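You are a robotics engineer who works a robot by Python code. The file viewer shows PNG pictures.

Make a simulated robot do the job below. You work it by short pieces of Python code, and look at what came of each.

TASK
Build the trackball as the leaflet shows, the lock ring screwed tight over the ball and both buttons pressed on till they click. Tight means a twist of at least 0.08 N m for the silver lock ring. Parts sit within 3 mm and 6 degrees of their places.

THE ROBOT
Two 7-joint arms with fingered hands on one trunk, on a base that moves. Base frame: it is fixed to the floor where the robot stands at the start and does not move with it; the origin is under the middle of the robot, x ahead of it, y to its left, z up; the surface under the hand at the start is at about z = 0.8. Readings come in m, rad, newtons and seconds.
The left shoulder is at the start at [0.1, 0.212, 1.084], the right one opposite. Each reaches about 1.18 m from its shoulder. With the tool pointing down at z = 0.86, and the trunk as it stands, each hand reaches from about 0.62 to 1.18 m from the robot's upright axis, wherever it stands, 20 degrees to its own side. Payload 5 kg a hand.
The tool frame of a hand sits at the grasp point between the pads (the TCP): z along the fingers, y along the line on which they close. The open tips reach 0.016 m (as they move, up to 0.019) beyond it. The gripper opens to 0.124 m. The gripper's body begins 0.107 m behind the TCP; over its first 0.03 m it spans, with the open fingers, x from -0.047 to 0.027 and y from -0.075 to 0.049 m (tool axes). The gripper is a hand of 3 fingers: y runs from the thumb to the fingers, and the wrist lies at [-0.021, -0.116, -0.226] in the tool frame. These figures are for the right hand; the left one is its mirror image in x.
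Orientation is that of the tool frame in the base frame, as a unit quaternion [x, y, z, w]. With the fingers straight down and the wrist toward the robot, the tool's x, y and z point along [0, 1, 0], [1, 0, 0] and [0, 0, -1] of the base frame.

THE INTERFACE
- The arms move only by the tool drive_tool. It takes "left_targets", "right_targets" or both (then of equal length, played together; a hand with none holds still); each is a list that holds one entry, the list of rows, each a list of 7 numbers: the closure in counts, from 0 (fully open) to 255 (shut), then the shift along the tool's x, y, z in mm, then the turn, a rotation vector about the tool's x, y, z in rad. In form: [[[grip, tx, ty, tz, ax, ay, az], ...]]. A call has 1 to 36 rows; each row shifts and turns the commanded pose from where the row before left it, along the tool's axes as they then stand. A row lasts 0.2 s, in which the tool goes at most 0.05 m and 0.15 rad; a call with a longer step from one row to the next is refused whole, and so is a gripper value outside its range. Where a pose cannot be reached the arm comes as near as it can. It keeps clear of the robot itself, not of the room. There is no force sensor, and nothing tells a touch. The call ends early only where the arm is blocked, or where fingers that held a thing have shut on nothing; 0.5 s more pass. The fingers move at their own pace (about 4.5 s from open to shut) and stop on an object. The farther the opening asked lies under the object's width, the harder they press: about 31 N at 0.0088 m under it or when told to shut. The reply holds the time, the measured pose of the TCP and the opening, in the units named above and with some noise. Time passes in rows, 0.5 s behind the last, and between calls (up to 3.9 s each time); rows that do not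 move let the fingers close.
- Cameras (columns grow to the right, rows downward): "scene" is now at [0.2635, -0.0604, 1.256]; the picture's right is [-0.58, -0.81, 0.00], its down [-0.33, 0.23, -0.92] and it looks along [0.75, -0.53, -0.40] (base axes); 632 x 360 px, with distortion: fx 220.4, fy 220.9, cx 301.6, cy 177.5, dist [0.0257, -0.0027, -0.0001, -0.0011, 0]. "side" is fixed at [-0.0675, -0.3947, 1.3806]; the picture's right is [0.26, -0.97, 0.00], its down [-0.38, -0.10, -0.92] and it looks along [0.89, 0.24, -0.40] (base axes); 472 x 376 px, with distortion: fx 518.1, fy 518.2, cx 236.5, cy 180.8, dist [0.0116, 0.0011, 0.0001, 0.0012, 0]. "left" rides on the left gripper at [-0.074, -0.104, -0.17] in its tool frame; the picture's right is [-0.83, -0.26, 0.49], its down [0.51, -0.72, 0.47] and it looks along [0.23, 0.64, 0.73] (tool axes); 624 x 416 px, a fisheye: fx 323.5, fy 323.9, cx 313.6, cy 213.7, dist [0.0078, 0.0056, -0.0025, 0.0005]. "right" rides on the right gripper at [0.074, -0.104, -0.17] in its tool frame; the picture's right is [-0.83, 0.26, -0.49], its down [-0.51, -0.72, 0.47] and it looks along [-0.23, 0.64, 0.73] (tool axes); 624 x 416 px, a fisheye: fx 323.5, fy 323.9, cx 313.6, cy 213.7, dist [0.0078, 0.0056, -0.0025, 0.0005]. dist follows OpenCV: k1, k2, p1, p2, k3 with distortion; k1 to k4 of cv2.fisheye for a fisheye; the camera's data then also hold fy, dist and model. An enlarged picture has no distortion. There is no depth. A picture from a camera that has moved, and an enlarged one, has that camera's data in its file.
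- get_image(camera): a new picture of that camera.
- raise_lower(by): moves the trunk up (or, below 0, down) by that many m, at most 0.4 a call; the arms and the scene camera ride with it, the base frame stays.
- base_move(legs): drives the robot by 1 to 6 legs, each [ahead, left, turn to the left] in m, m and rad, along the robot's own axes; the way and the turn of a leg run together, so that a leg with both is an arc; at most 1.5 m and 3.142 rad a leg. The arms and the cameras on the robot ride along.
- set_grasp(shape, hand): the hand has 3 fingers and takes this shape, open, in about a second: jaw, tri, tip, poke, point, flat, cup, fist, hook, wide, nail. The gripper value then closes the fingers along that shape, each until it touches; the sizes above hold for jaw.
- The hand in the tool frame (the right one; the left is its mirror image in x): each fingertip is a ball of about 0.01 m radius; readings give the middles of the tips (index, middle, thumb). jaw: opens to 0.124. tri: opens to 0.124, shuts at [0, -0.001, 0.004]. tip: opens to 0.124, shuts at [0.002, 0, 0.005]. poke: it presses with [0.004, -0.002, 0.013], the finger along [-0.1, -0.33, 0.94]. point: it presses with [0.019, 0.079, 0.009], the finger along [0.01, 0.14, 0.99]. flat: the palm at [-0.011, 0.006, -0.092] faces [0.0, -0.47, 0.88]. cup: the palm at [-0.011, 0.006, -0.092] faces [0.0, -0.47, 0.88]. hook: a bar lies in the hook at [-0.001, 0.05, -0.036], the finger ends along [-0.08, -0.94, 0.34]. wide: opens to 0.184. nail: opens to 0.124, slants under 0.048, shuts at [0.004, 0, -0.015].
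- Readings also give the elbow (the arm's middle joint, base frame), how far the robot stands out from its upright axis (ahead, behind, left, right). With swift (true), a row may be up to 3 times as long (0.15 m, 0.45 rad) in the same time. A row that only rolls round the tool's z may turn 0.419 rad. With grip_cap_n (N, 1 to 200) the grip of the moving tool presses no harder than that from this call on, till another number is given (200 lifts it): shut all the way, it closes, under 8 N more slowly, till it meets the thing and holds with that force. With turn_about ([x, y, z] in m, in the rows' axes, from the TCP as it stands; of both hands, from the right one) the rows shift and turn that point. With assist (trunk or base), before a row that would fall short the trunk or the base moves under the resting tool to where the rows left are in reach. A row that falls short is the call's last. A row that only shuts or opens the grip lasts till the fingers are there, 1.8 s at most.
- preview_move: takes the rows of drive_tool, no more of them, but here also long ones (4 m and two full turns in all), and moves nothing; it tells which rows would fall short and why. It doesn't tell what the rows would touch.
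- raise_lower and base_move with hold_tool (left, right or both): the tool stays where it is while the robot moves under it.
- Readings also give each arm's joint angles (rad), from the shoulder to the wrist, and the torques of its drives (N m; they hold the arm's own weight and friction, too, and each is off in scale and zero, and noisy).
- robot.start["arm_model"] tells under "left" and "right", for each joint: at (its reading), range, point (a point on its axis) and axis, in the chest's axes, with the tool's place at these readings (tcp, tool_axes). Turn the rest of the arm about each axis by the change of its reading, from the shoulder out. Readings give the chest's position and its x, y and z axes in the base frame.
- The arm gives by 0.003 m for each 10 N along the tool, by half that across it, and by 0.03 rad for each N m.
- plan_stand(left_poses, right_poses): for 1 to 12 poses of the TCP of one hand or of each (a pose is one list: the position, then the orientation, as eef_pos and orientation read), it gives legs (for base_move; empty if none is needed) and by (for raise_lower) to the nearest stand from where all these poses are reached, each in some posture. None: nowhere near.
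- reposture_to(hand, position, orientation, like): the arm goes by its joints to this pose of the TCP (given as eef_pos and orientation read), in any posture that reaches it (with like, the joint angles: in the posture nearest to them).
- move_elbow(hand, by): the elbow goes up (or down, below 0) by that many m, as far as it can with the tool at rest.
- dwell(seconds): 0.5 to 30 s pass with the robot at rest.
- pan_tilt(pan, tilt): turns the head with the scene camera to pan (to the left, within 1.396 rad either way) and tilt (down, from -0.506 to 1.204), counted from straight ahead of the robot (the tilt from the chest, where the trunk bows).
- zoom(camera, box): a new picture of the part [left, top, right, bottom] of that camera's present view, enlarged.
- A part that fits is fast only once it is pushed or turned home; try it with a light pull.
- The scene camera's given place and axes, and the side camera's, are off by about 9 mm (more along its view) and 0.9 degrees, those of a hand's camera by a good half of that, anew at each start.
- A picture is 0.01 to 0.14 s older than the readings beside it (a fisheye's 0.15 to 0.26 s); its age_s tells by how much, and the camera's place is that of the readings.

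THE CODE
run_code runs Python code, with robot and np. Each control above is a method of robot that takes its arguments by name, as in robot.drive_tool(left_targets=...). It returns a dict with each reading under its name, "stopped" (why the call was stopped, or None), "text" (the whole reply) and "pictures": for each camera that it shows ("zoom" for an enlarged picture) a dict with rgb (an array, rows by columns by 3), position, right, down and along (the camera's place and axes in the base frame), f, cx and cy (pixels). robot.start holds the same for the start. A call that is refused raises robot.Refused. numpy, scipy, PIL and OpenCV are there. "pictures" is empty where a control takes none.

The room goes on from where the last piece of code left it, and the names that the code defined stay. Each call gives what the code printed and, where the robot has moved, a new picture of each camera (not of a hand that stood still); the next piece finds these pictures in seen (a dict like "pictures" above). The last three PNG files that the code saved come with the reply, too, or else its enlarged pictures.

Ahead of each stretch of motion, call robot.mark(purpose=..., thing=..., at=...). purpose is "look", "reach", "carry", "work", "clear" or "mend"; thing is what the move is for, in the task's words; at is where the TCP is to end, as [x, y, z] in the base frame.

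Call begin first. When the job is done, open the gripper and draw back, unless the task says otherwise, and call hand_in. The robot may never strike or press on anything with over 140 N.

Request:
begin()

```text
The code runs in /workdir/runs/start0.
clock: 0.0
left_eef_pos: [0.7702, 0.0928, 1.0923]
left_orientation: [0.707, 0.707, 0.0, 0.0]
left_width: 0.1237
left_shape: jaw
left_fingertips: [[-0.0091, 0.0711, 0.0036], [0.0155, 0.0708, 0.0052], [-0.0005, -0.0718, 0.0021]]
left_joint angles: [1.983, 0.482, -0.73, 1.854, 0.874, -2.011, 0.878]
left_joint torques: [41.61, 1.16, 11.97, 1.54, -0.88, 0.89, 0.15]
left_elbow: [0.5288, 0.4104, 1.014]
right_eef_pos: [0.6385, -0.4989, 1.0724]
right_orientation: [0.707, 0.707, 0.0, 0.0]
right_width: 0.1236
right_shape: jaw
right_fingertips: [[0.0085, 0.0711, 0.0042], [-0.0165, 0.0708, 0.0048], [0.0002, -0.0715, 0.0017]]
right_joint angles: [0.721, 1.749, 0.264, 1.983, 1.592, -1.236, 0.48]
right_joint torques: [17.0, 35.35, 15.23, -7.57, -0.23, 1.46, -0.12]
right_elbow: [0.1268, -0.6823, 1.1796]
trunk travel left (down, up): [-0.272, 0.291]
robot x, y, heading: [-0.0007, 0.0026, -0.004]
stands out: [0.866, 0.298, 0.504, 0.766]
chest position: [0.0842, 0.0001, 1.0952]
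chest axes: [[0.806, 0.0, -0.592], [0.0, 1.0, 0.0], [0.592, 0.0, 0.806]]
head pan, tilt: [-0.618, 0.414]
at 0 s; pictures: scene, right, left, side
```

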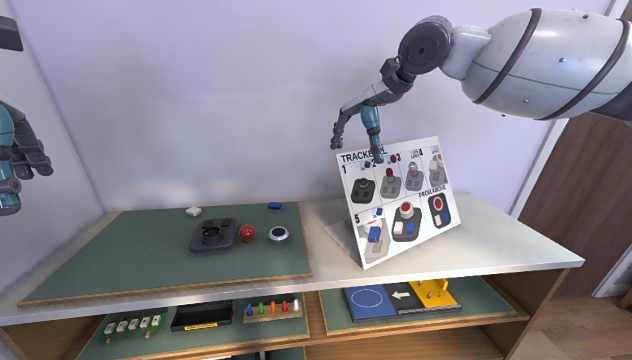

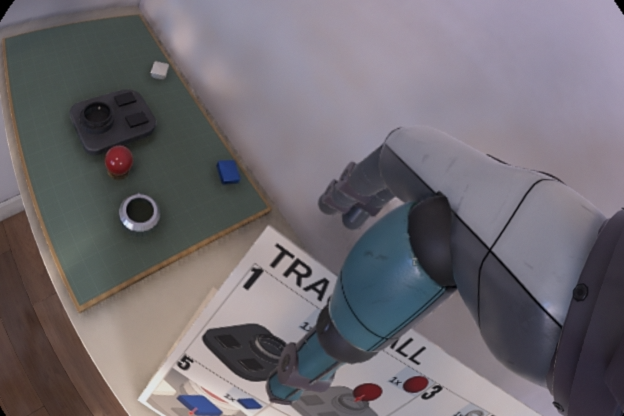

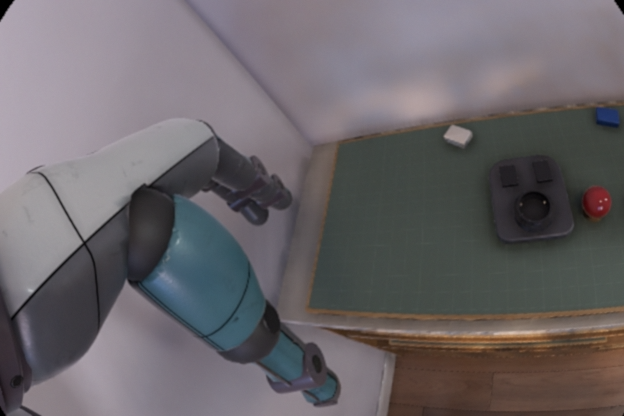

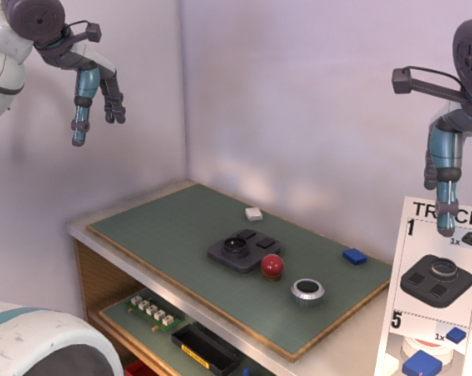

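```python
from PIL import Image
def sv(p,n): Image.fromarray(p['rgb']).save(n)
z=robot.zoom(camera='scene',box=[325,130,475,275]); sv(z['pictures']['zoom'],'a.png'); print(z['text'])
z=robot.zoom(camera='scene',box=[175,185,305,265]); sv(z['pictures']['zoom'],'b.png')
z=robot.zoom(camera='side',box=[195,195,375,325]); sv(z['pictures']['zoom'],'c.png')
print({k:(v if k!='rgb' else v.shape) for k,v in z['pictures']['zoom'].items()})
print(robot.start.keys()); print(robot.start['arm_model'])
print({k:(v if k!='rgb' else v.shape) for k,v in robot.start['pictures']['left'].items()})
```

```text
2.48 times; it has an f, cx and cy of its own
{'position': array([-0.0675, -0.3947,  1.3806]), 'right': array([ 0.2613, -0.9653,  0.    ]), 'down': array([-0.3829, -0.1037, -0.918 ]), 'along': array([ 0.8861,  0.2399, -0.3967]), 'f': 1359.9, 'cx': 109.0, 'cy': -19.7, 'age_s': 0.037, 'rgb': (376, 472, 3)}
dict_keys(['stopped', 'text', 'clock', 'left_eef_pos', 'left_orientation', 'left_width', 'left_shape', 'left_fingertips', 'left_joint angles', 'left_joint torques', 'left_elbow', 'right_eef_pos', 'right_orientation', 'right_width', 'right_shape', 'right_fingertips', 'right_joint angles', 'right_joint torques', 'right_elbow', 'trunk travel left (down, up)', 'robot x, y, heading', 'stands out', 'chest position', 'chest axes', 'head pan, tilt', 'pictures', 'arm_model'])
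{'left': {'at': [1.98269, 0.48223, -0.72937, 1.85406, 0.87458, -2.0101, 0.87773], 'range': [[-1.15192, 2.96706], [-0.40143, 2.56563], [-2.56563, 2.56563], [0.03491, 2.51327], [-2.86234, 2.86234], [-2.00713, 2.00713], [-3.00197, 3.00197]], 'point': [[0.02, 0.1279, 0.0], [0.02, 0.2117, 0.0], [0.1365, 0.2783, 0.0509], [0.4078, 0.4124, 0.1987], [0.4015, 0.3241, 0.3145], [0.329, 0.1149, 0.5174], [0.3817, 0.1149, 0.5016]], 'axis': [[0.0, -1.0, 0.0], [-0.4004, 0.0, 0.9164], [-0.8118, -0.4638, -0.3547], [0.5837, -0.6606, -0.4722], [0.2415, 0.6965, -0.6757], [-0.2205, -0.6388, -0.7371], [-0.958, -0.0002, 0.2867]], 'slides': [False, False, False, False, False, False, False], 'tcp': [0.5559, 0.0936, 0.4044], 'tool_axes': [[-0.0001, 1.0, 0.0002], [0.8055, 0.0, 0.5926], [0.5926, 0.0003, -0.8055]]}, 'right': {'at': [0.72117, 1.74882, 0.26389, 1.982, 1.59191, -1.23552, 0.48014], 'range': [[-1.15192, 2.96706], [-0.40143, 2.56563], [-2.56563, 2.56563], [0.03491, 2.51327], [-2.86234, 2.86234], [-2.00713, 2.00713], [-3.00197, 3.00197]], 'point': [[0.02, -0.128, 0.0], [0.02, -0.2117, 0.0], [0.0032, -0.353, 0.0191], [-0.016, -0.6809, 0.0934], [0.0667, -0.6511, 0.2097], [0.2337, -0.5202, 0.4223], [0.2864, -0.5203, 0.4065]], 'axis': [[0.0, -1.0, 0.0], [-0.7511, 0.0, -0.6602], [-0.1169, -0.9842, 0.1329], [-0.8232, 0.1709, 0.5415], [0.556, 0.4357, 0.7078], [0.1323, -0.8871, 0.4422], [0.9579, -0.0004, -0.2873]], 'slides': [False, False, False, False, False, False, False], 'tcp': [0.4605, -0.499, 0.3091], 'tool_axes': [[0.0005, 1.0, 0.0003], [0.8059, -0.0005, 0.5921], [0.5921, -0.0001, -0.8059]]}}
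{'position': array([0.6662, 0.0203, 1.2614]), 'right': array([-0.2627, -0.8298, -0.4923]), 'down': array([-0.7205,  0.5081, -0.4719]), 'along': array([ 0.6417,  0.2307, -0.7314]), 'f': 323.5, 'cx': 313.6, 'cy': 213.7, 'fy': 323.9, 'dist': array([ 0.0078,  0.0056, -0.0025,  0.0005]), 'model': 'fisheye', 'age_s': 0.236, 'rgb': (416, 624, 3)}
at 0 s; pictures: a.png, b.png, c.png
```

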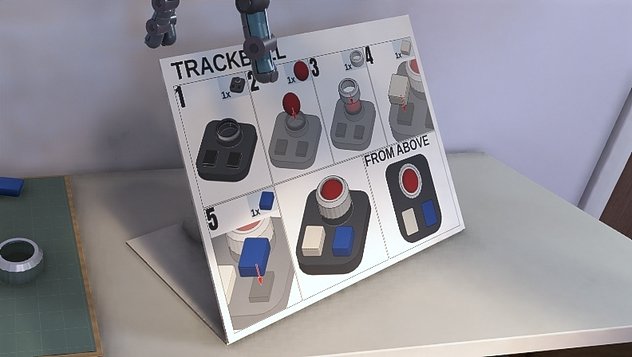

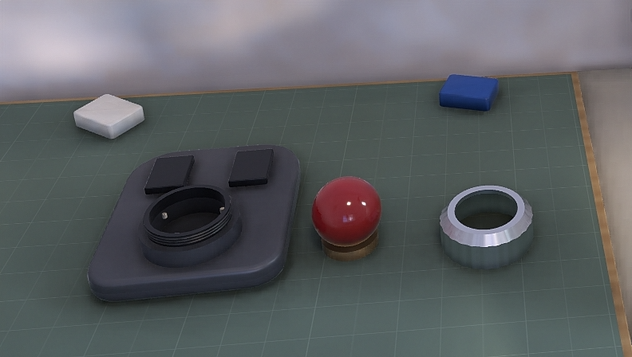

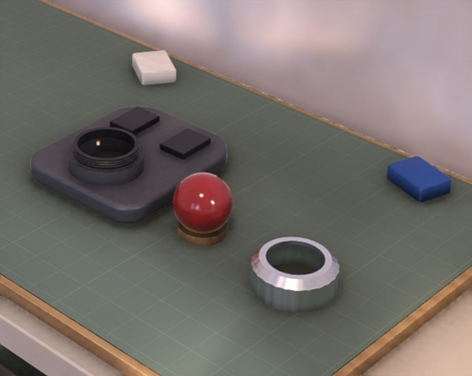

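```python
z=robot.zoom(camera='scene',box=[385,135,455,200]); sv(z['pictures']['zoom'],'a.png'); print(z['text'])
z=robot.zoom(camera='scene',box=[385,185,465,250]); sv(z['pictures']['zoom'],'b.png')
z=robot.zoom(camera='scene',box=[340,195,410,270]); sv(z['pictures']['zoom'],'c.png')
```

```text
5.54 times; it has an f, cx and cy of its own
at 0 s; pictures: a.png, b.png, c.png
```

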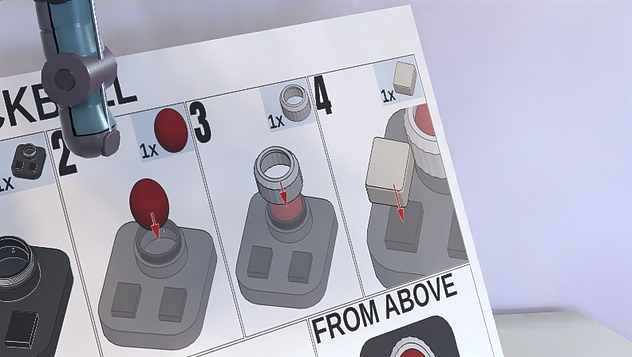

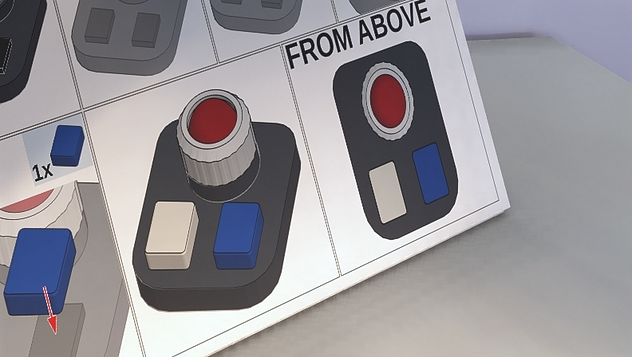

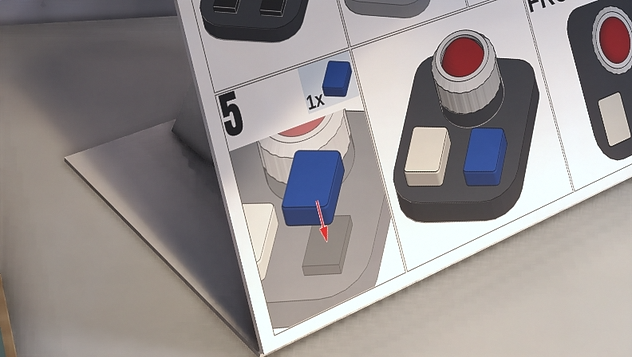

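```python
import cv2
from scipy.spatial.transform import Rotation as Rot
Z={}
def zm(cam,box,name,scale=None):
    z=robot.zoom(camera=cam,box=box); p=z['pictures']['zoom']; Z[name]=p
    im=Image.fromarray(p['rgb'])
    if scale: im=im.resize((im.width*scale,im.height*scale),Image.BICUBIC)
    im.save(name+'.png'); return p
p=zm('left',[470,130,624,255],'l1',2); print({k:(v if k!='rgb' else v.shape) for k,v in p.items()})
p=zm('right',[55,75,175,185],'r1',2); print({k:(v if k!='rgb' else v.shape) for k,v in p.items()})
p=zm('scene',[185,205,265,260],'s1',2); print({k:(v if k!='rgb' else v.shape) for k,v in p.items()})
```

```text
{'position': array([0.6662, 0.0203, 1.2614]), 'right': array([-0.2627, -0.8298, -0.4923]), 'down': array([-0.7205,  0.5081, -0.4719]), 'along': array([ 0.6417,  0.2307, -0.7314]), 'f': 675.0, 'cx': -354.2, 'cy': 380.3, 'age_s': 0.236, 'rgb': (624, 624, 3)}
{'position': array([ 0.5347, -0.426 ,  1.2428]), 'right': array([ 0.2623, -0.829 ,  0.4938]), 'down': array([-0.7215, -0.5083, -0.4702]), 'along': array([ 0.6409, -0.233 , -0.7315]), 'f': 958.6, 'cx': 1061.9, 'cy': 641.8, 'age_s': 0.205, 'rgb': (624, 624, 3)}
{'position': array([ 0.2635, -0.0604,  1.256 ]), 'right': array([-0.58  , -0.8146,  0.    ]), 'down': array([-0.3273,  0.233 , -0.9157]), 'along': array([ 0.746 , -0.5311, -0.4018]), 'f': 1440.3, 'cx': 812.3, 'cy': -177.8, 'age_s': 0.034, 'rgb': (357, 632, 3)}
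at 0 s; pictures: l1.png, r1.png, s1.png
```

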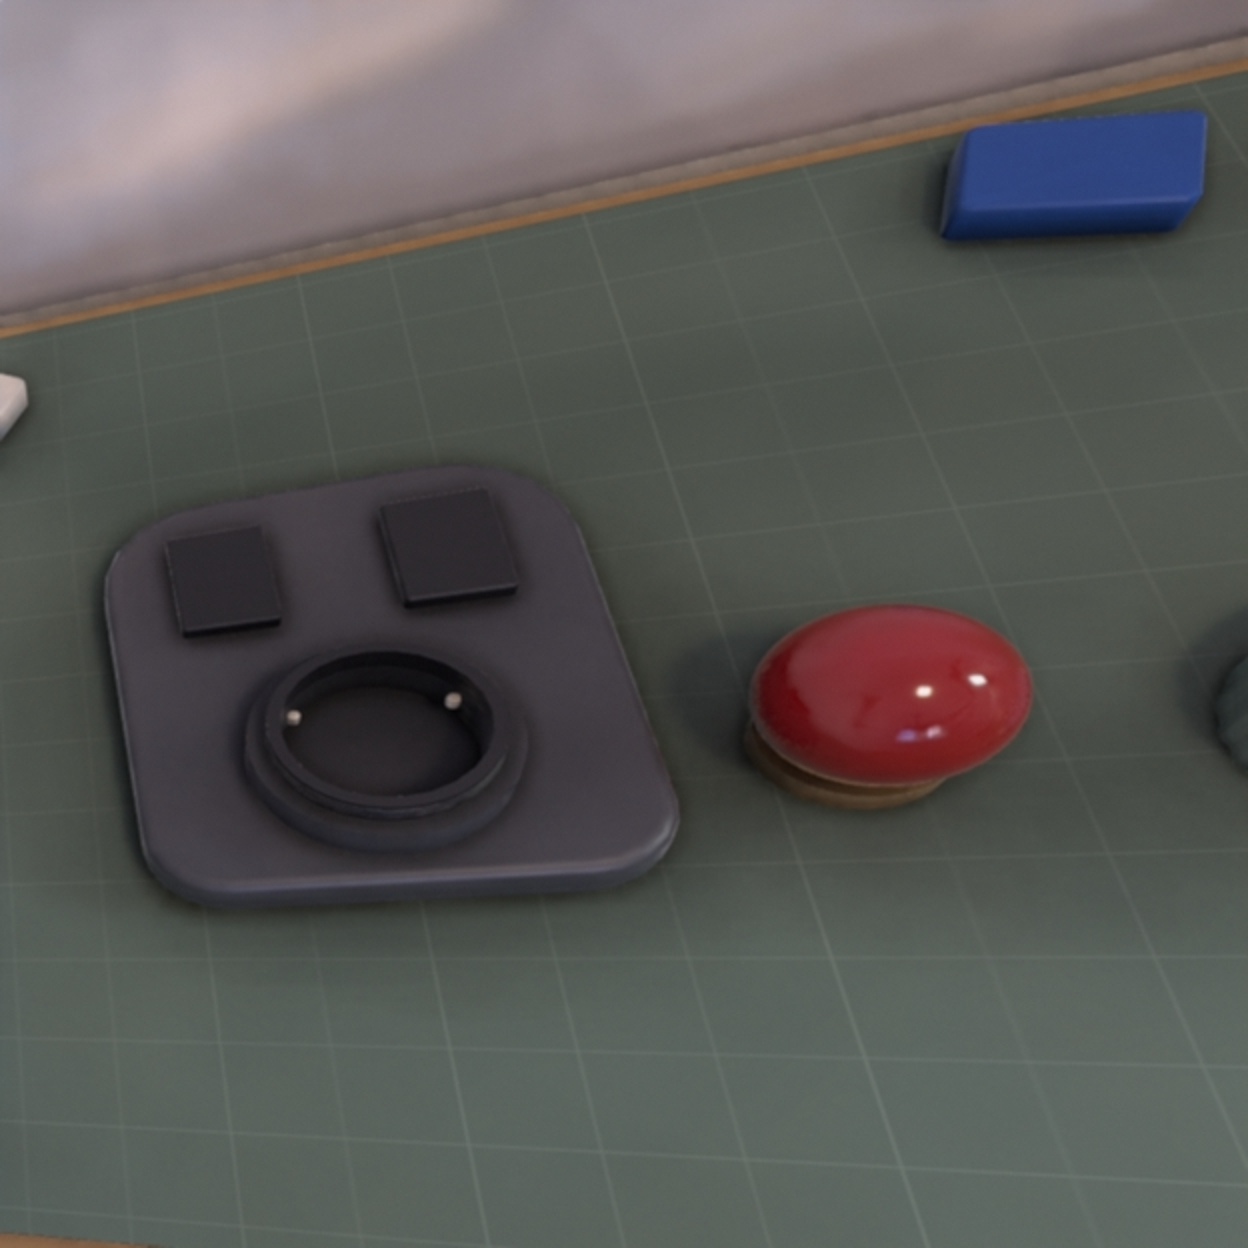

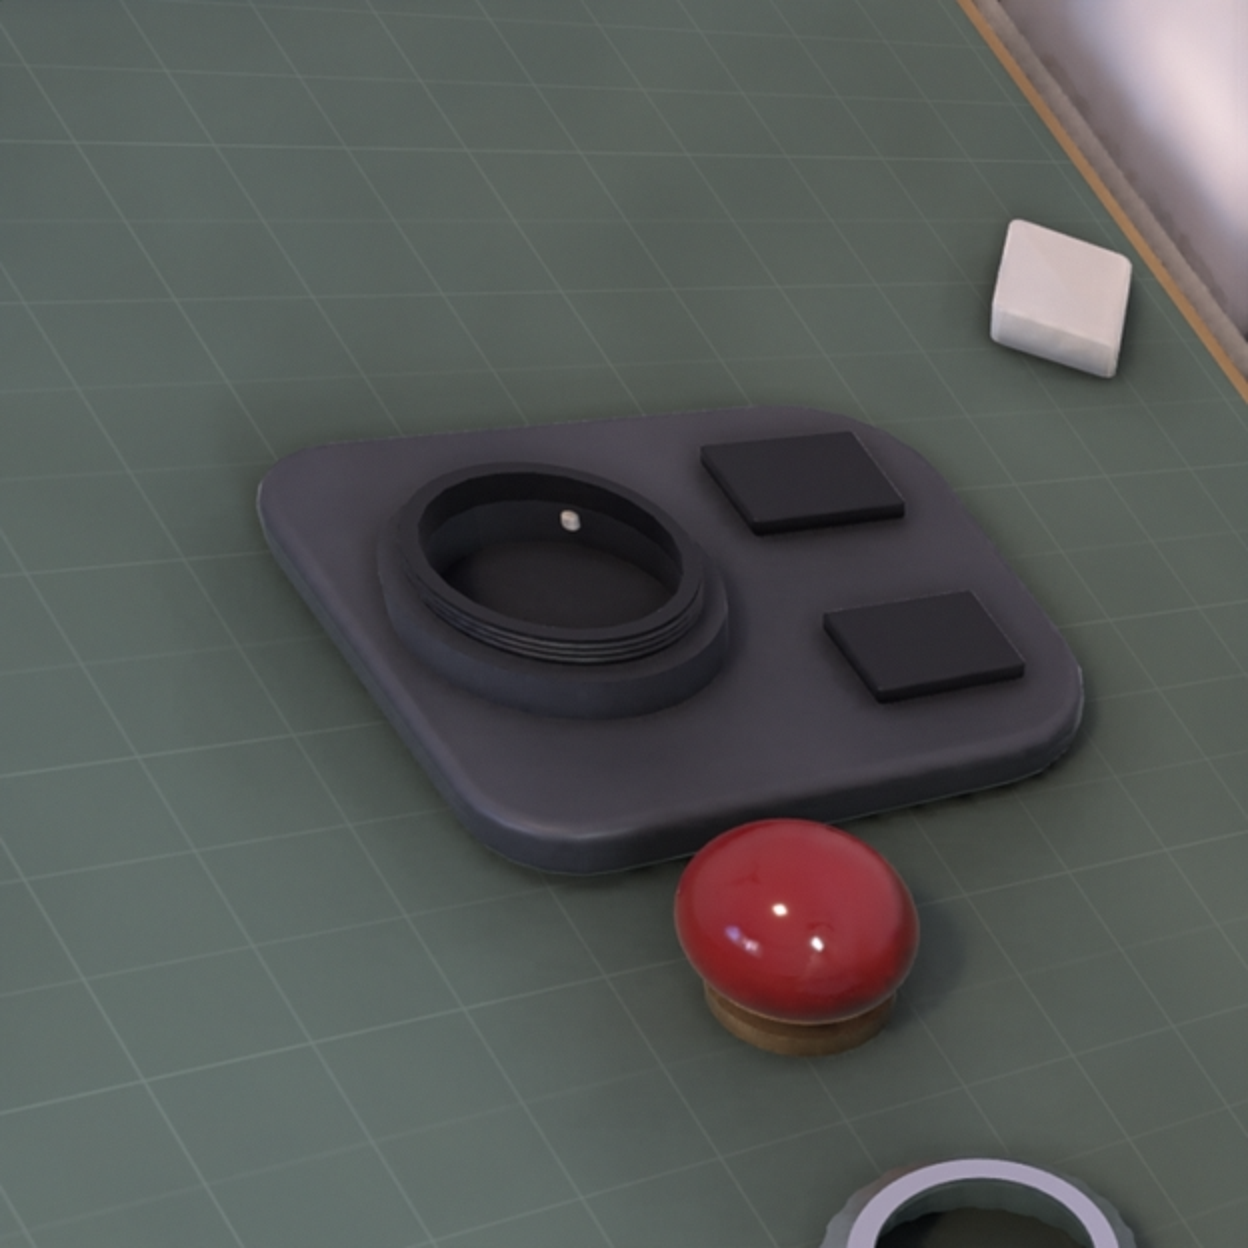

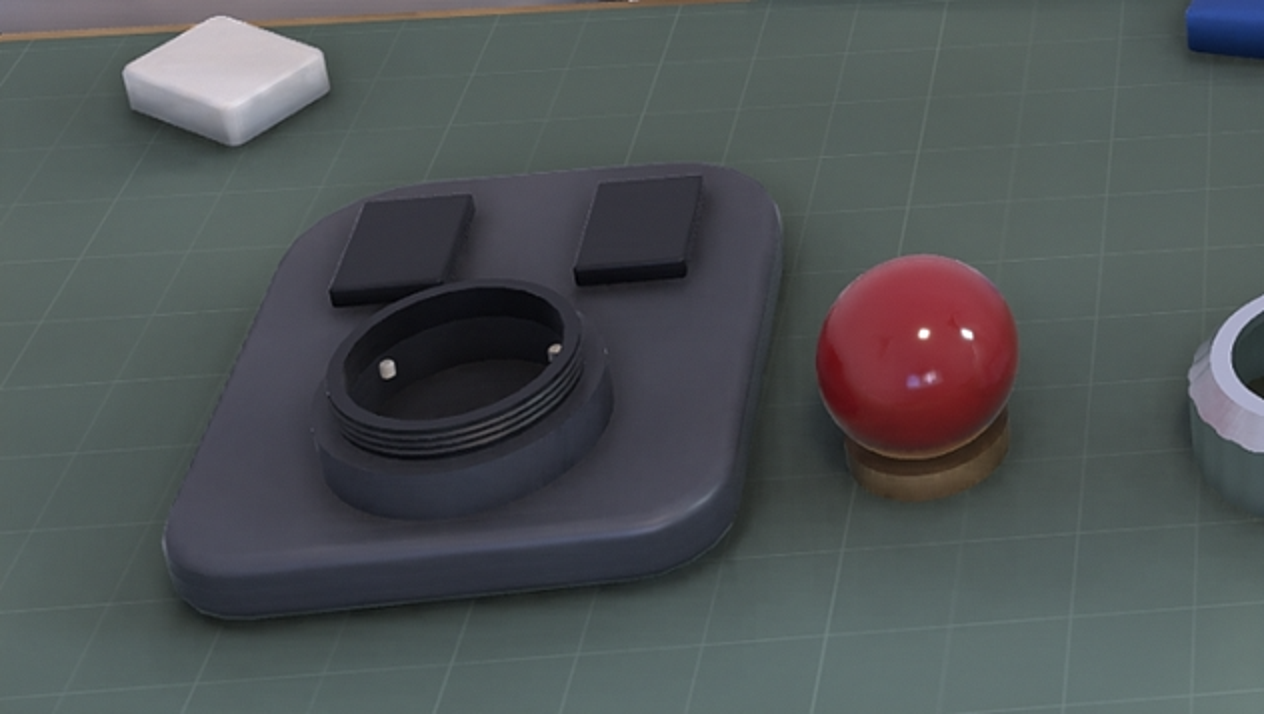

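```python
def ray(p,u,v):
    if 'dist' in p and p.get('dist') is not None:
        K=np.array([[p['f'],0,p['cx']],[0,p.get('fy',p['f']),p['cy']],[0,0,1]])
        pt=np.array([[[u,v]]],float)
        if p.get('model')=='fisheye': x,y=cv2.fisheye.undistortPoints(pt,K,np.array(p['dist'],float))[0,0]
        else: x,y=cv2.undistortPoints(pt,K,np.array(p['dist'],float))[0,0]
    else:
        x=(u-p['cx'])/p['f']; y=(v-p['cy'])/p['f']
    d=x*np.array(p['right'])+y*np.array(p['down'])+np.array(p['along'])
    return np.array(p['position']),d/np.linalg.norm(d)
def tri(rays):
    A=np.zeros((3,3));b=np.zeros(3)
    for o,d in rays:
        M=np.eye(3)-np.outer(d,d);A+=M;b+=M@o
    X=np.linalg.solve(A,b)
    return X,[round(float(np.linalg.norm(np.cross(X-o,d)))*1000,1) for o,d in rays]
def onz(p,u,v,z):
    o,d=ray(p,u,v); return o+d*(z-o[2])/d[2]
p=zm('side',[200,205,295,285],'d1',2)
p=zm('side',[280,235,375,315],'d2',2)
p=zm('right',[110,140,250,250],'r2',2)
```

```text
at 0 s; pictures: d1.png, d2.png, r2.png
```

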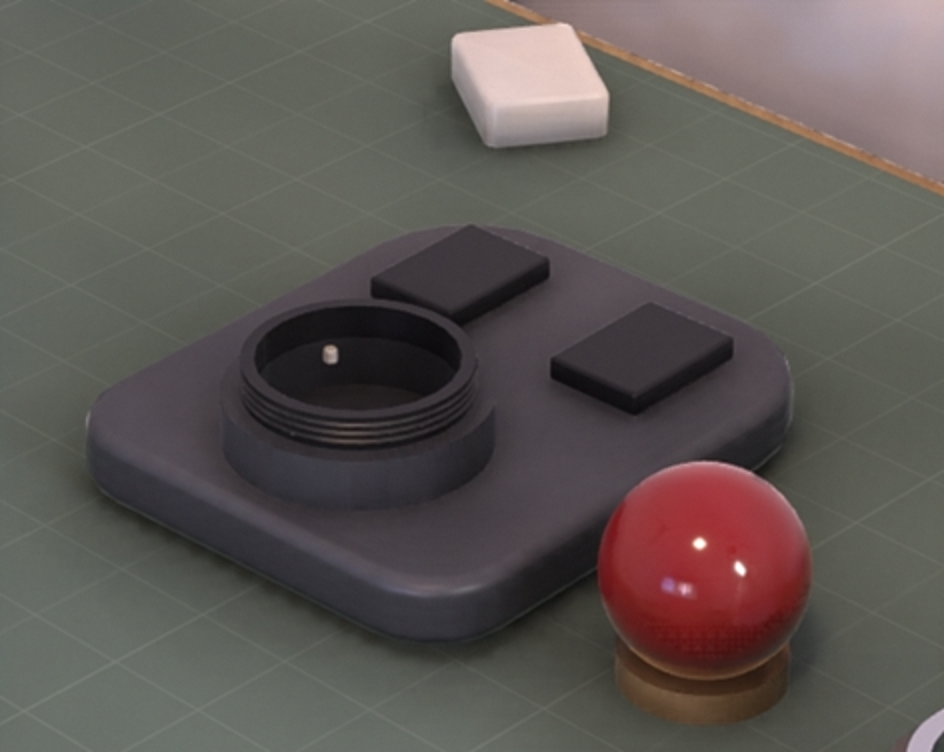

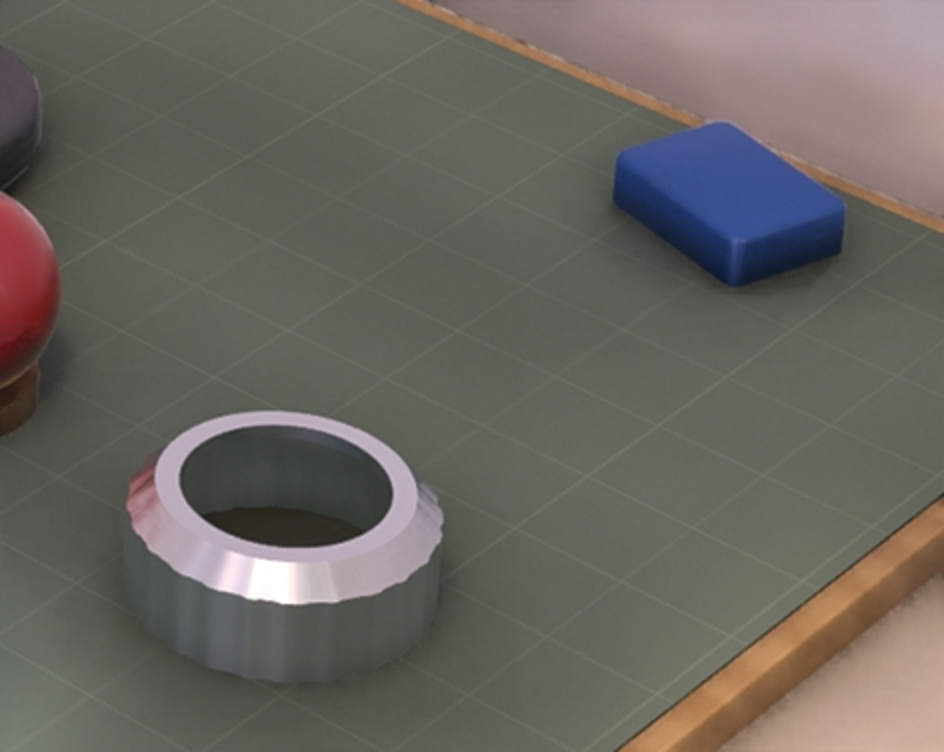

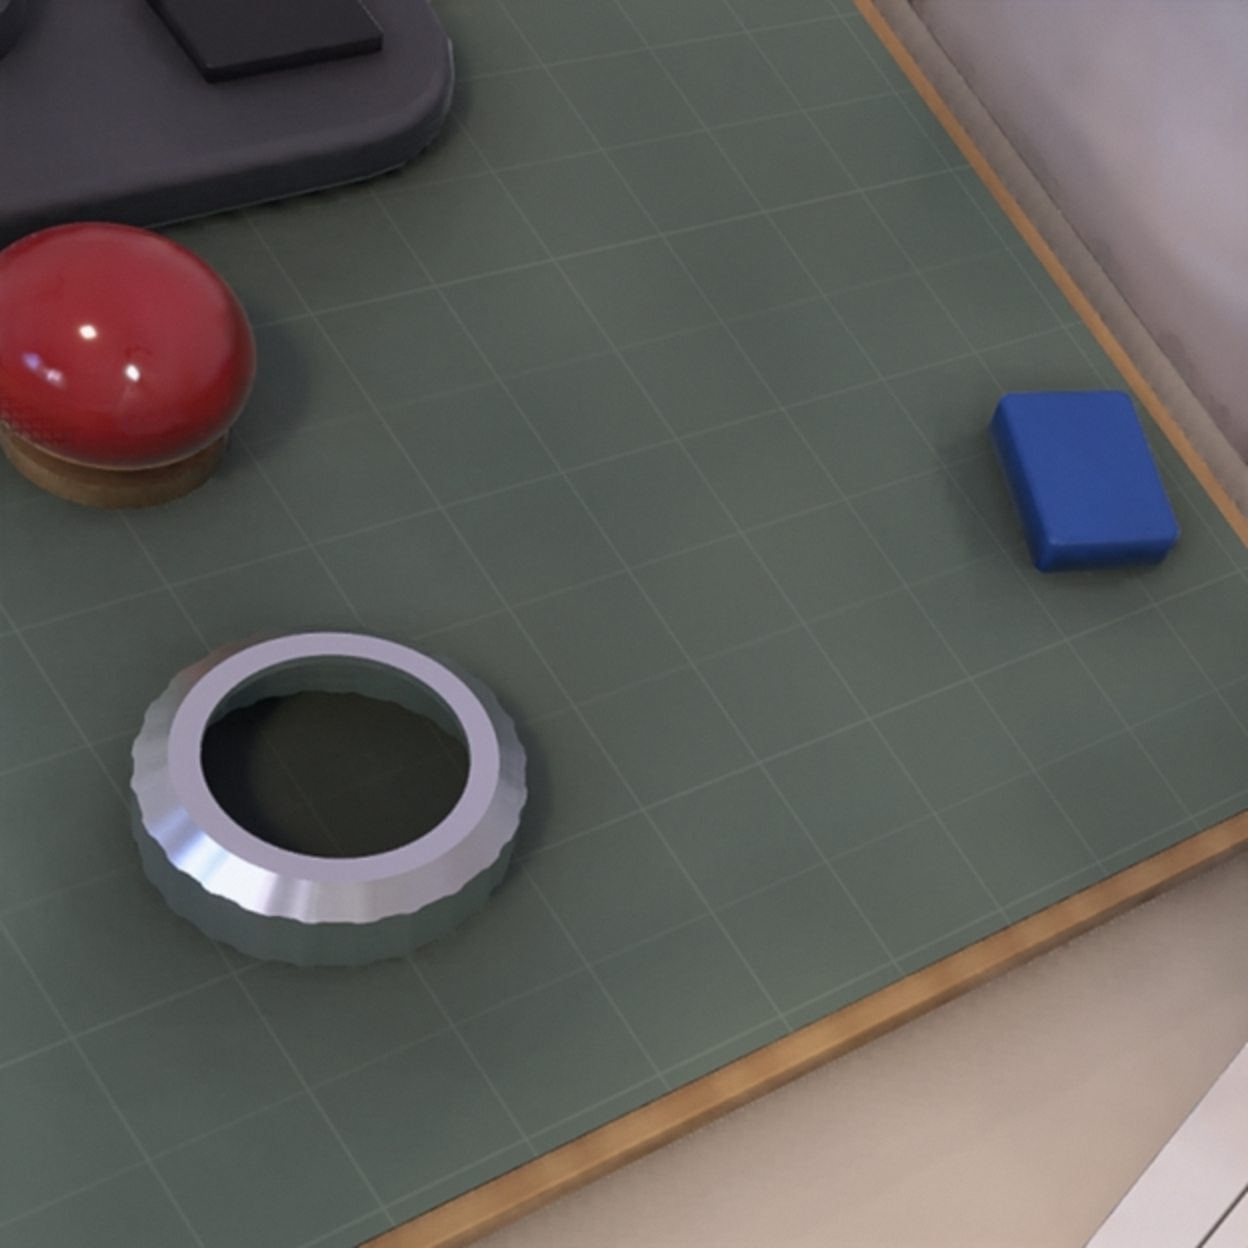

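```python
p=zm('scene',[235,197,305,247],'s2',2)
p=zm('left',[430,110,560,240],'l2',2)
```

```text
at 0 s; pictures: s2.png, l2.png
```

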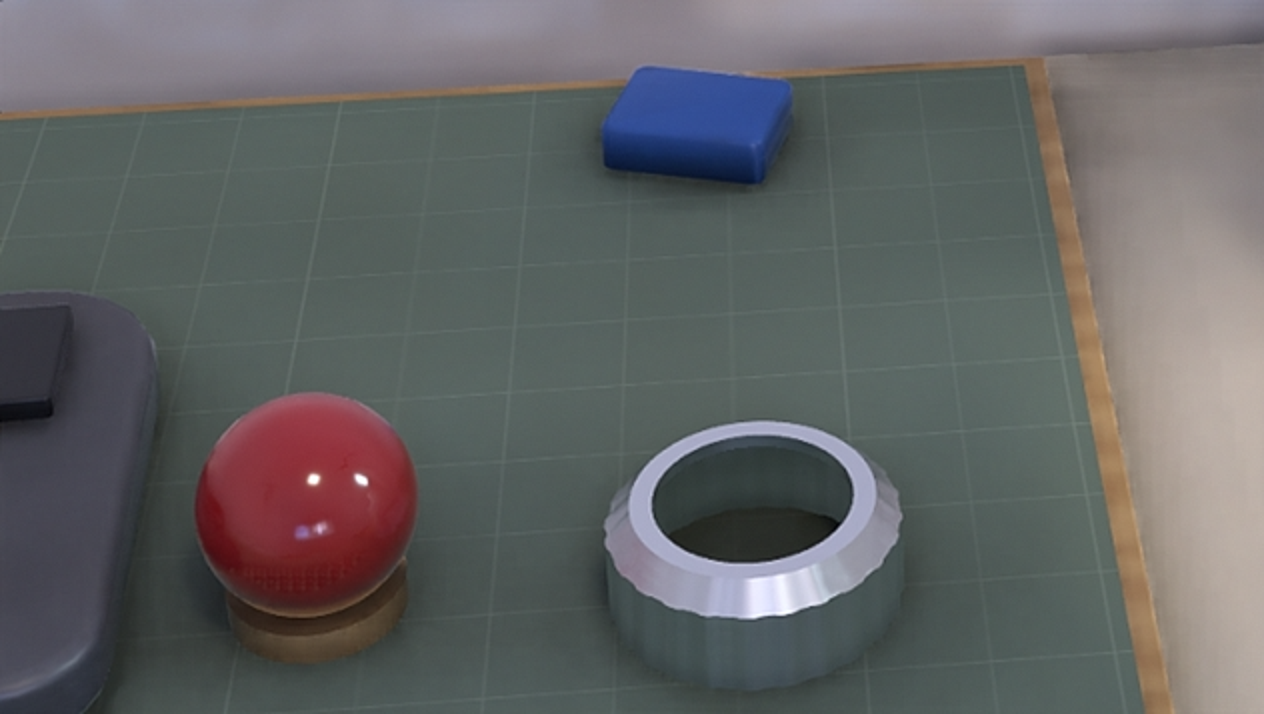

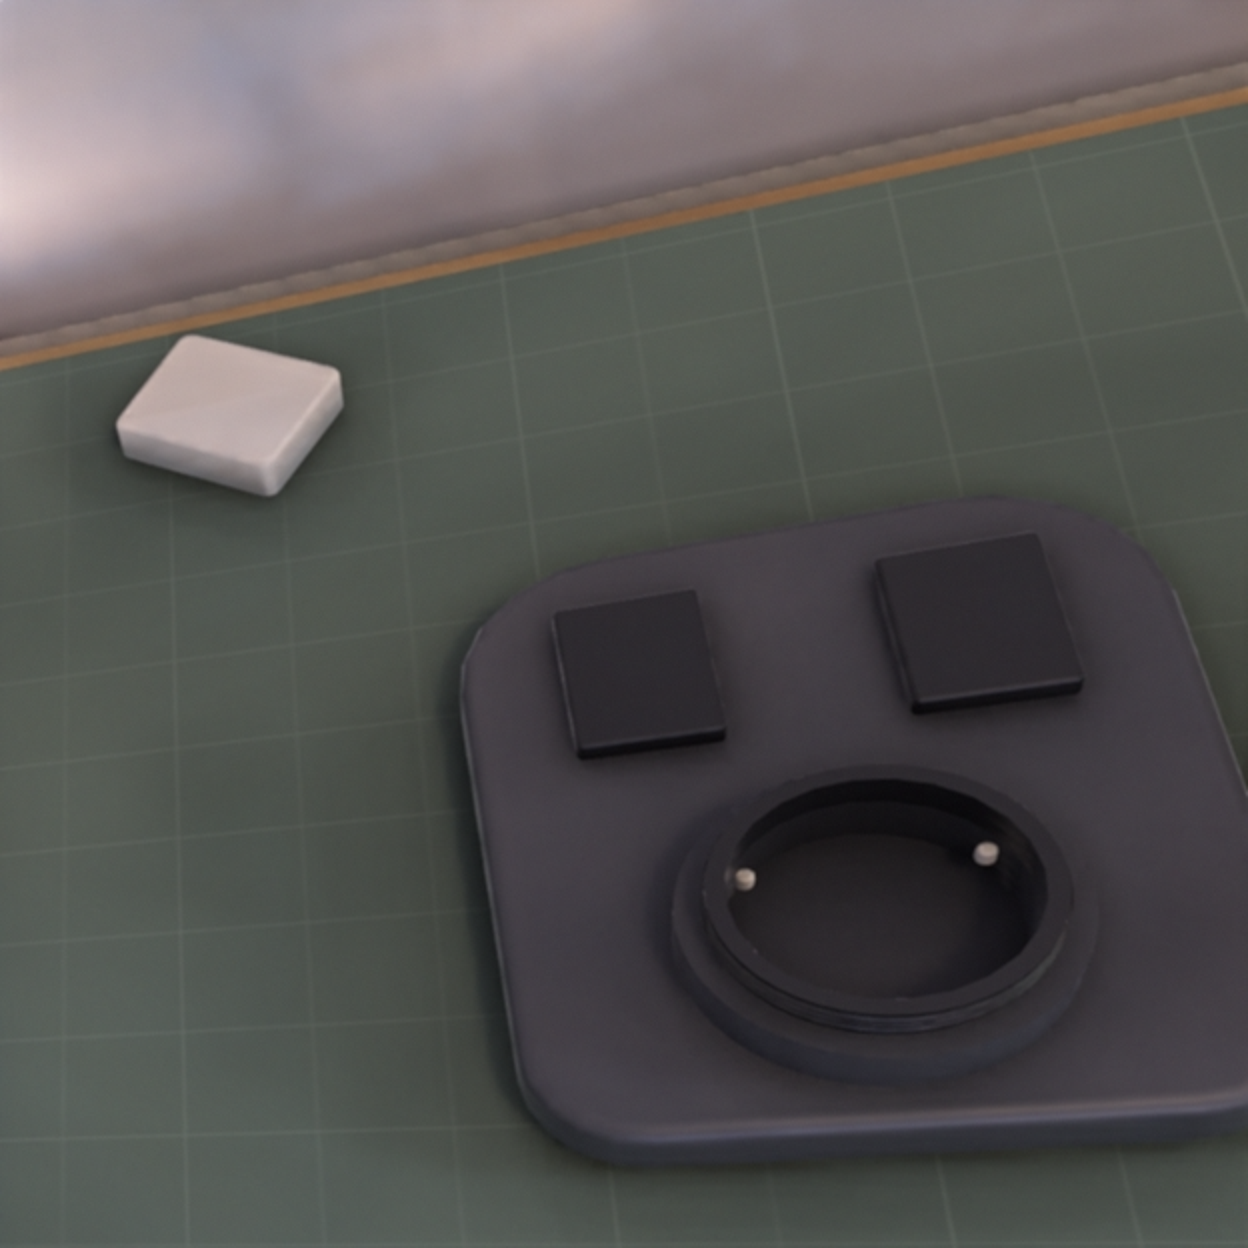

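```python
from scipy.optimize import least_squares
CAM={'l1':'left','l2':'left','r1':'right','r2':'right','s1':'scene','s2':'scene','d1':'side','d2':'side'}
def h(U,s=2): return ((U[0]+.5)/s-.5,(U[1]+.5)/s-.5)
obs={
'Afl':{'l2':(555,612),'r1':(853,431),'s1':(366,200),'d1':(470,224)},
'Afr':{'l2':(696,590),'r1':(904,503),'s1':(473,194),'d1':(550,259)},
'Anr':{'l2':(725,727),'r1':(755,522),'s1':(443,284)},
'Anl':{'l2':(578,746),'r1':(701,446),'s1':(331,291),'d1':(371,279)},
'Bfl':{'l2':(877,560),'r1':(973,591),'s1':(598,181),'d1':(651,302)},
'Bfr':{'l2':(1037,533),'r1':(1024,662),'s1':(703,175),'d1':(733,339)},
'Bnr':{'l2':(1082,678),'r1':(882,687),'s1':(686,262),'d1':(635,396)},
'Bnl':{'l2':(917,699),'r1':(824,612),'s1':(575,269),'d1':(551,360)},
'pinL':{'l2':(745,879),'r1':(570,520),'s1':(388,369),'d1':(330,354)},
'pinR':{'l2':(987,853),'s1':(556,352)},
'W1':{'l2':(186,333),'r1':(1012,217),'s1':(222,12),'d1':(451,34)},
}
del obs['W1']
def ballfit(name):
    p=Z[name];im=p['rgb'].astype(float)
    im=cv2.resize(im,None,fx=2,fy=2,interpolation=cv2.INTER_CUBIC)
    m=((im[...,0]>1.55*im[...,1]+5)&(im[...,2]>0.9*im[...,1])).astype(np.uint8)
    cs,_=cv2.findContours(m,cv2.RETR_EXTERNAL,cv2.CHAIN_APPROX_NONE)
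    c=max(cs,key=cv2.contourArea)[:,0,:]
    D=np.array([ray(p,*h(q))[1] for q in c])
    k=np.ones(len(D),bool)
    for i in range(6):
        n=np.linalg.lstsq(D[k],np.ones(k.sum()),rcond=None)[0]; a=np.arccos(1/np.linalg.norm(n)); n/=np.linalg.norm(n)
        e=np.arccos(np.clip(D@n,-1,1))-a; k=e>-1.2*np.std(e[k])-1e-4
    return n,a
def proj(p,X):
    d=np.array(X)-p['position']; x=d@p['right'];y=d@p['down'];z=d@p['along']
    if p.get('dist') is not None:
        K=np.array([[p['f'],0,p['cx']],[0,p.get('fy',p['f']),p['cy']],[0,0,1]])
        P=np.array([[[x,y,z]]],float)
        if p.get('model')=='fisheye': return cv2.fisheye.projectPoints(P,np.zeros(3),np.zeros(3),K,np.array(p['dist'],float))[0][0,0]
        return cv2.projectPoints(P,np.zeros(3),np.zeros(3),K,np.array(p['dist'],float))[0][0,0]
    return np.array([p['cx']+p['f']*x/z,p['cy']+p['f']*y/z])
obs['ball']={};ba={}
for n in ['l1','r1','s1','d1']:
    d,a=ballfit(n); q=proj(Z[n],Z[n]['position']+d); obs['ball'][n]=tuple((q+.5)*2-.5); ba[n]=a
for k,o in obs.items():
    X,e=tri([ray(Z[n],*h(U)) for n,U in o.items()]); print(k,X.round(4),e)
print({n:2*np.sin(a)*np.linalg.norm(X-Z[n]['position']) for n,a in ba.items()})
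print(tri([ray(Z['r2'],*h((335,755))),ray(Z['s2'],*h((753,498))),ray(Z['d2'],*h((286,486)))]))
print(tri([ray(Z['r2'],*h((1088,466))),ray(Z['s2'],*h((698,104))),ray(Z['d2'],*h((730,181))),ray(Z['l1'],*h((1080,161)))]))
print(tri([ray(Z['r1'],*h((1064,281))),ray(Z['s1'],*h((224,60))),ray(Z['d1'],*h((529,62))),ray(Z['l2'],*h((229,396)))]))
```

```text
Afl [ 0.9276 -0.154   0.8291] [0.9, 8.0, 14.3, 7.8]
Afr [ 0.9152 -0.1762  0.8293] [1.1, 7.7, 13.9, 7.6]
Anr [ 0.8843 -0.161   0.8321] [3.4, 9.3, 9.9]
Anl [ 0.897  -0.1378  0.8279] [0.9, 7.4, 13.3, 7.4]
Bfl [ 0.9015 -0.2033  0.8296] [1.4, 7.6, 14.4, 7.8]
Bfr [ 0.8891 -0.2252  0.8302] [1.4, 7.0, 13.7, 8.0]
Bnr [ 0.8588 -0.2093  0.8294] [1.6, 6.2, 12.5, 7.5]
Bnl [ 0.8704 -0.1872  0.8292] [1.1, 6.8, 13.2, 7.8]
pinL [ 0.8529 -0.1403  0.8324] [1.3, 7.0, 12.8, 6.9]
pinR [ 0.8297 -0.1673  0.851 ] [4.0, 4.0]
ball [ 0.7884 -0.2389  0.833 ] [1.8, 5.5, 11.8, 7.5]
{'l1': np.float64(0.04374532485018635), 'r1': np.float64(0.043073092645852636), 's1': np.float64(0.04377800651033037), 'd1': np.float64(0.04242919598335515)}
(array([ 0.73524518, -0.316206  ,  0.83495428]), [4.0, 10.9, 8.8])
(array([ 0.89501052, -0.39146384,  0.82223255]), [6.9, 14.7, 9.0, 2.3])
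(array([ 1.03546468, -0.14256716,  0.81865764]), [9.2, 15.3, 8.2, 1.0])
at 0 s; pictures: none, as the robot has not moved
```

```python
cams=['left','right','scene','side']
CAL={c:np.zeros(6) for c in cams}
def corr(p,c,cal=None):
    d=(cal or CAL)[c] if not isinstance(c,np.ndarray) else c
    R=np.array([p['right'],p['down'],p['along']]).T
    U,_,Vt=np.linalg.svd(R);R=U@Vt
    R2=R@Rot.from_rotvec(d[:3]).as_matrix()
    q=dict(p); q['position']=np.array(p['position'])+R@d[3:]; q['right'],q['down'],q['along']=R2.T
    return q
def projv(p,X):
    d=np.asarray(X)-p['position']; x=d@p['right'];y=d@p['down'];z=d@p['along']
    if p.get('dist') is not None:
        K=np.array([[p['f'],0,p['cx']],[0,p.get('fy',p['f']),p['cy']],[0,0,1]])
        P=np.stack([x,y,z],-1).reshape(-1,1,3).astype(float)
        f=cv2.fisheye.projectPoints if p.get('model')=='fisheye' else cv2.projectPoints
        return f(P,np.zeros(3),np.zeros(3),K,np.array(p['dist'],float))[0].reshape(x.shape+(2,))
    return np.stack([p['cx']+p['f']*x/z,p['cy']+p['f']*y/z],-1)
keys=list(obs)
X0=np.array([tri([ray(Z[n],*h(U)) for n,U in obs[k].items()])[0] for k in keys])
SIG={c:(np.array([.009]*3+[.005,.005,.008]) if c in('scene','side') else np.array([.005]*3+[.003,.003,.004])) for c in cams}
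def res(v):
    cal={c:v[6*i:6*i+6] for i,c in enumerate(cams)}; X=v[24:].reshape(-1,3); r=[]
    P={n:corr(Z[n],CAM[n],cal) for n in CAM}
    for k,x in zip(keys,X):
        for n,U in obs[k].items(): r+=list((projv(P[n],x)-h(U))/0.7)
    for c in cams: r+=list(cal[c]/SIG[c])
    r+=list((X[:8,2]-X[:8,2].mean())/0.0002); r.append((X[8,2]-X[9,2])/.0002)
    return np.array(r)
s=least_squares(res,np.r_[np.zeros(24),X0.ravel()],x_scale=0.003)
for i,c in enumerate(cams): CAL[c]=s.x[6*i:6*i+6]; print(c,(CAL[c]*1000).round(1))
PT=dict(zip(keys,s.x[24:].reshape(-1,3)))
for k in keys: print(k,PT[k].round(4))
print(s.cost)
def ortho(p,c,z,size=0.5,N=1000,th=0):
    a=(np.arange(N)-N/2+.5)*size/N
    U,V=np.meshgrid(a,a)
    ex=np.array([np.cos(th),np.sin(th),0]);ey=np.array([-np.sin(th),np.cos(th),0])
    X=np.array([c[0],c[1],z])-V[...,None]*ex-U[...,None]*ey
    q=projv(p,X).astype(np.float32)
    return cv2.remap(p['rgb'],q[...,0],q[...,1],cv2.INTER_CUBIC)
ims=[np.maximum(*[ortho(corr(Z[n],CAM[n]),(0.86,-0.24),0.805,0.44,700,-0.49) for n in ns]) for ns in (('l1','l2'),('r1','r2'),('s1','s2'),('d1','d2'))]
Image.fromarray(np.vstack([np.hstack(ims[:2]),np.hstack(ims[2:])])).save('o.png')
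```

```text
left [-3.5 -2.8 -2.6  1.9  0.8  2.2]
right [ 5.3 -1.3  5.1  1.5 -0.5 -5.4]
scene [-19.1   9.    0.5  -7.2   4.    6.6]
side [ 3.4 -0.5  1.7  2.  -1.5 -4.6]
Afl [ 0.9284 -0.1517  0.8261]
Afr [ 0.9163 -0.1739  0.8261]
Anr [ 0.8851 -0.1576  0.8259]
Anl [ 0.897  -0.1354  0.826 ]
Bfl [ 0.9028 -0.201   0.826 ]
Bfr [ 0.8908 -0.2229  0.8261]
Bnr [ 0.8599 -0.2068  0.826 ]
Bnl [ 0.8712 -0.1847  0.8261]
pinL [ 0.8528 -0.1377  0.8306]
pinR [ 0.8361 -0.17    0.8307]
ball [ 0.7894 -0.2363  0.8295]
25.47284012163755
at 0 s; pictures: o.png
```

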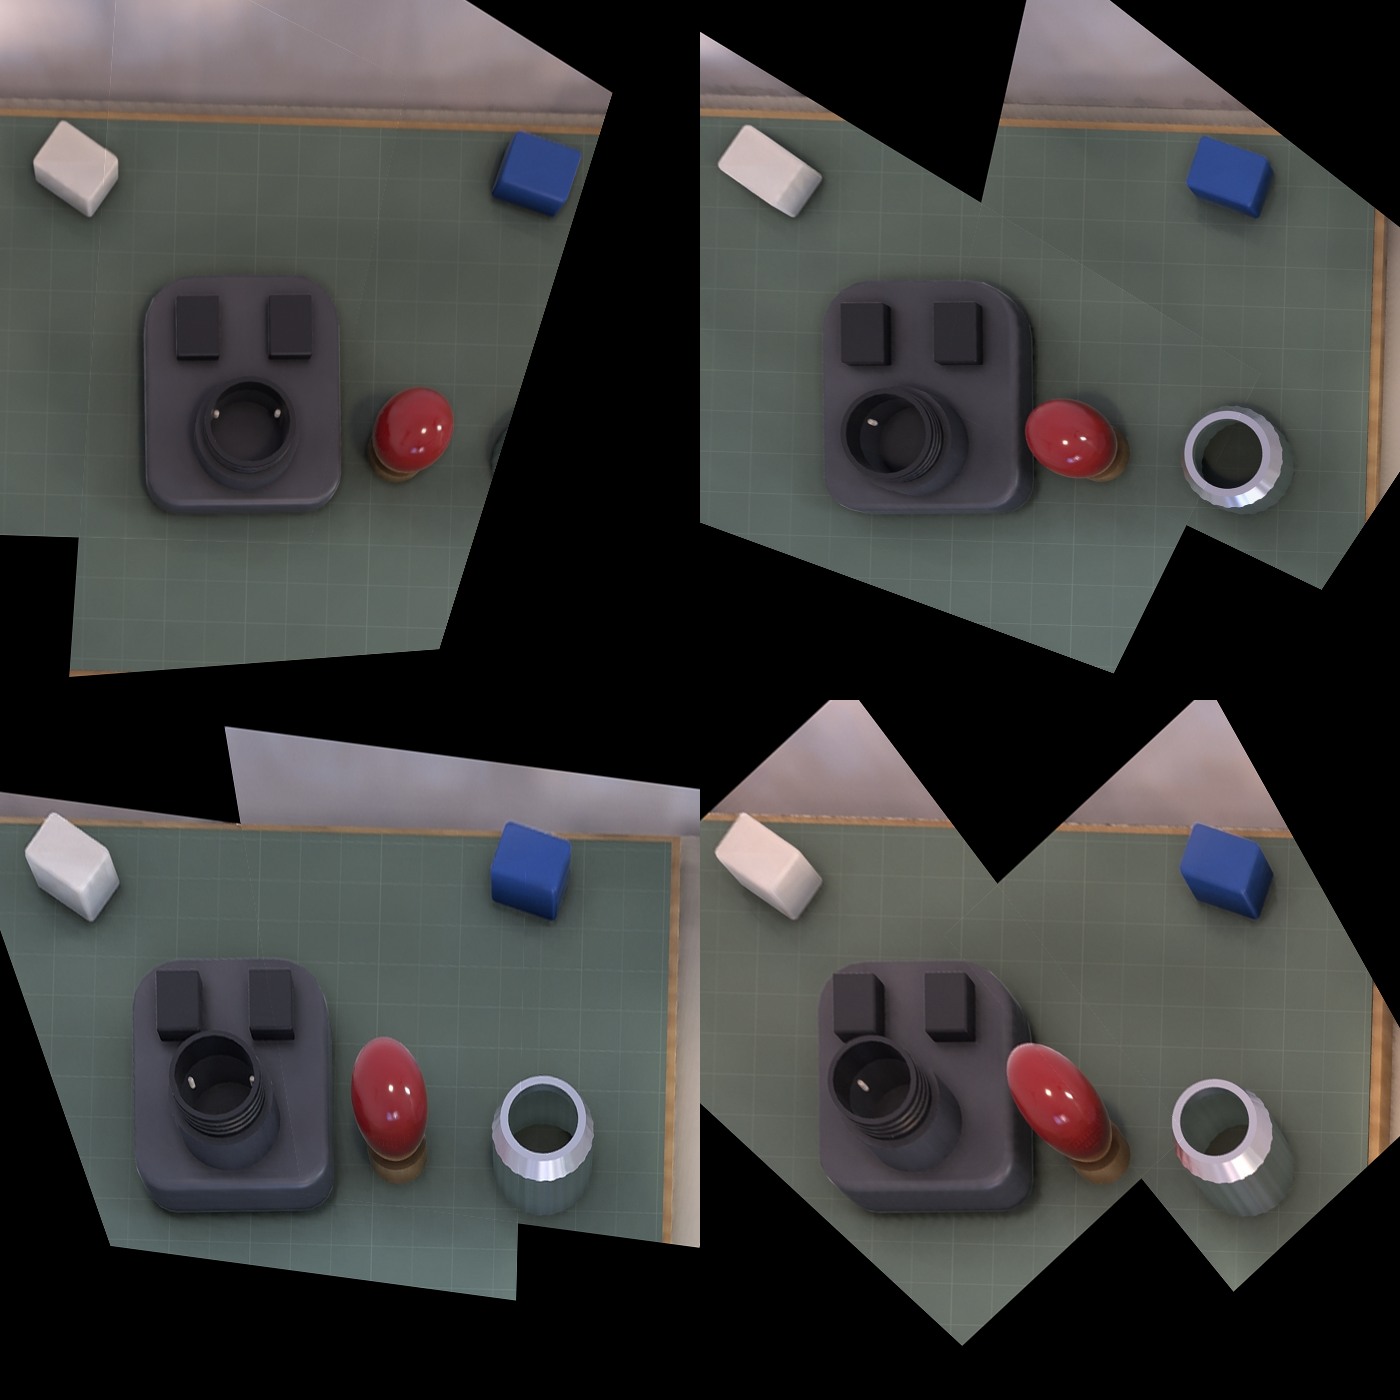

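```python
from scipy.ndimage import gaussian_filter1d, gaussian_filter, map_coordinates, binary_erosion
G=np.array([0.86,-0.24,0.805,-0.517,0.025])
def gaxes(G): return np.array([np.cos(G[3]),np.sin(G[3]),0]),np.array([-np.sin(G[3]),np.cos(G[3]),0])
def gridobs(p,G,w=0.006,minq=1.2):
    im=p['rgb'].astype(float); g=im.mean(2); b=gaussian_filter(im,(1.5,1.5,0))
    m=(b[...,1]>b[...,0]+0.5)&(b[...,1]>b[...,2]-1)&(g>40)&(g<150); m=binary_erosion(m,iterations=3).astype(float)
    E=gaxes(G); out=[]
    t=np.arange(-w-.003,w+.003,0.0002); sl=np.linspace(.15,.85,24)*G[4]
    for ax in (0,1):
        for i in range(-14,15):
            for j in range(-14,15):
                c=G[:3]+E[ax]*i*G[4]+E[1-ax]*j*G[4]
                if (c-p['position'])@p['along']<0.05: continue
                q0=projv(p,c[None])[0]
                if not(-100<q0[0]<g.shape[1]+100 and -100<q0[1]<g.shape[0]+100): continue
                X=c+t[:,None,None]*E[ax]+sl[None,:,None]*E[1-ax]
                q=projv(p,X)
                if map_coordinates(m,[q[...,1],q[...,0]],order=0,cval=0).min()<1: continue
                pr=map_coordinates(g,[q[...,1],q[...,0]],order=1).mean(1)
                r=gaussian_filter1d(pr,2)-gaussian_filter1d(pr,8); r[:15]=0;r[-15:]=0
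                k=r.argmax()
                r2=r.copy(); r2[max(0,k-8):k+9]=0
                if r[k]<minq or r2.max()>0.6*r[k]: continue
                dk=0.5*(r[k-1]-r[k+1])/(r[k-1]-2*r[k]+r[k+1]); off=t[k]+dk*.0002
                uv=projv(p,(c+off*E[ax]+.5*G[4]*E[1-ax])[None])[0]
                d=ray(p,*uv)[1]; dc=np.array([d@p['right'],d@p['down'],d@p['along']])
                out.append((*dc,ax,i,off,j))
    return np.array(out)
for n in CAM:
    o=gridobs(corr(Z[n],CAM[n]),G,w=0.012)
    print(n,len(o),[(np.median(o[o[:,3]==a,5])*1000).round(1) for a in (0,1)],[(np.std(o[o[:,3]==a,5])*1000).round(1) for a in (0,1)])
```

```text
l1 111 [np.float64(5.7), np.float64(9.9)] [np.float64(2.6), np.float64(5.9)]
l2 69 [np.float64(7.4), np.float64(-10.9)] [np.float64(1.6), np.float64(11.0)]
r1 125 [np.float64(6.5), np.float64(8.8)] [np.float64(2.1), np.float64(6.7)]
r2 89 [np.float64(6.0), np.float64(4.9)] [np.float64(1.3), np.float64(1.3)]
s1 71 [np.float64(4.5), np.float64(8.5)] [np.float64(1.0), np.float64(1.3)]
s2 75 [np.float64(4.4), np.float64(6.7)] [np.float64(0.7), np.float64(1.4)]
d1 56 [np.float64(5.7), np.float64(10.4)] [np.float64(1.5), np.float64(1.4)]
d2 67 [np.float64(4.7), np.float64(5.2)] [np.float64(0.9), np.float64(1.2)]
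at 0 s; pictures: none, as the robot has not moved
```

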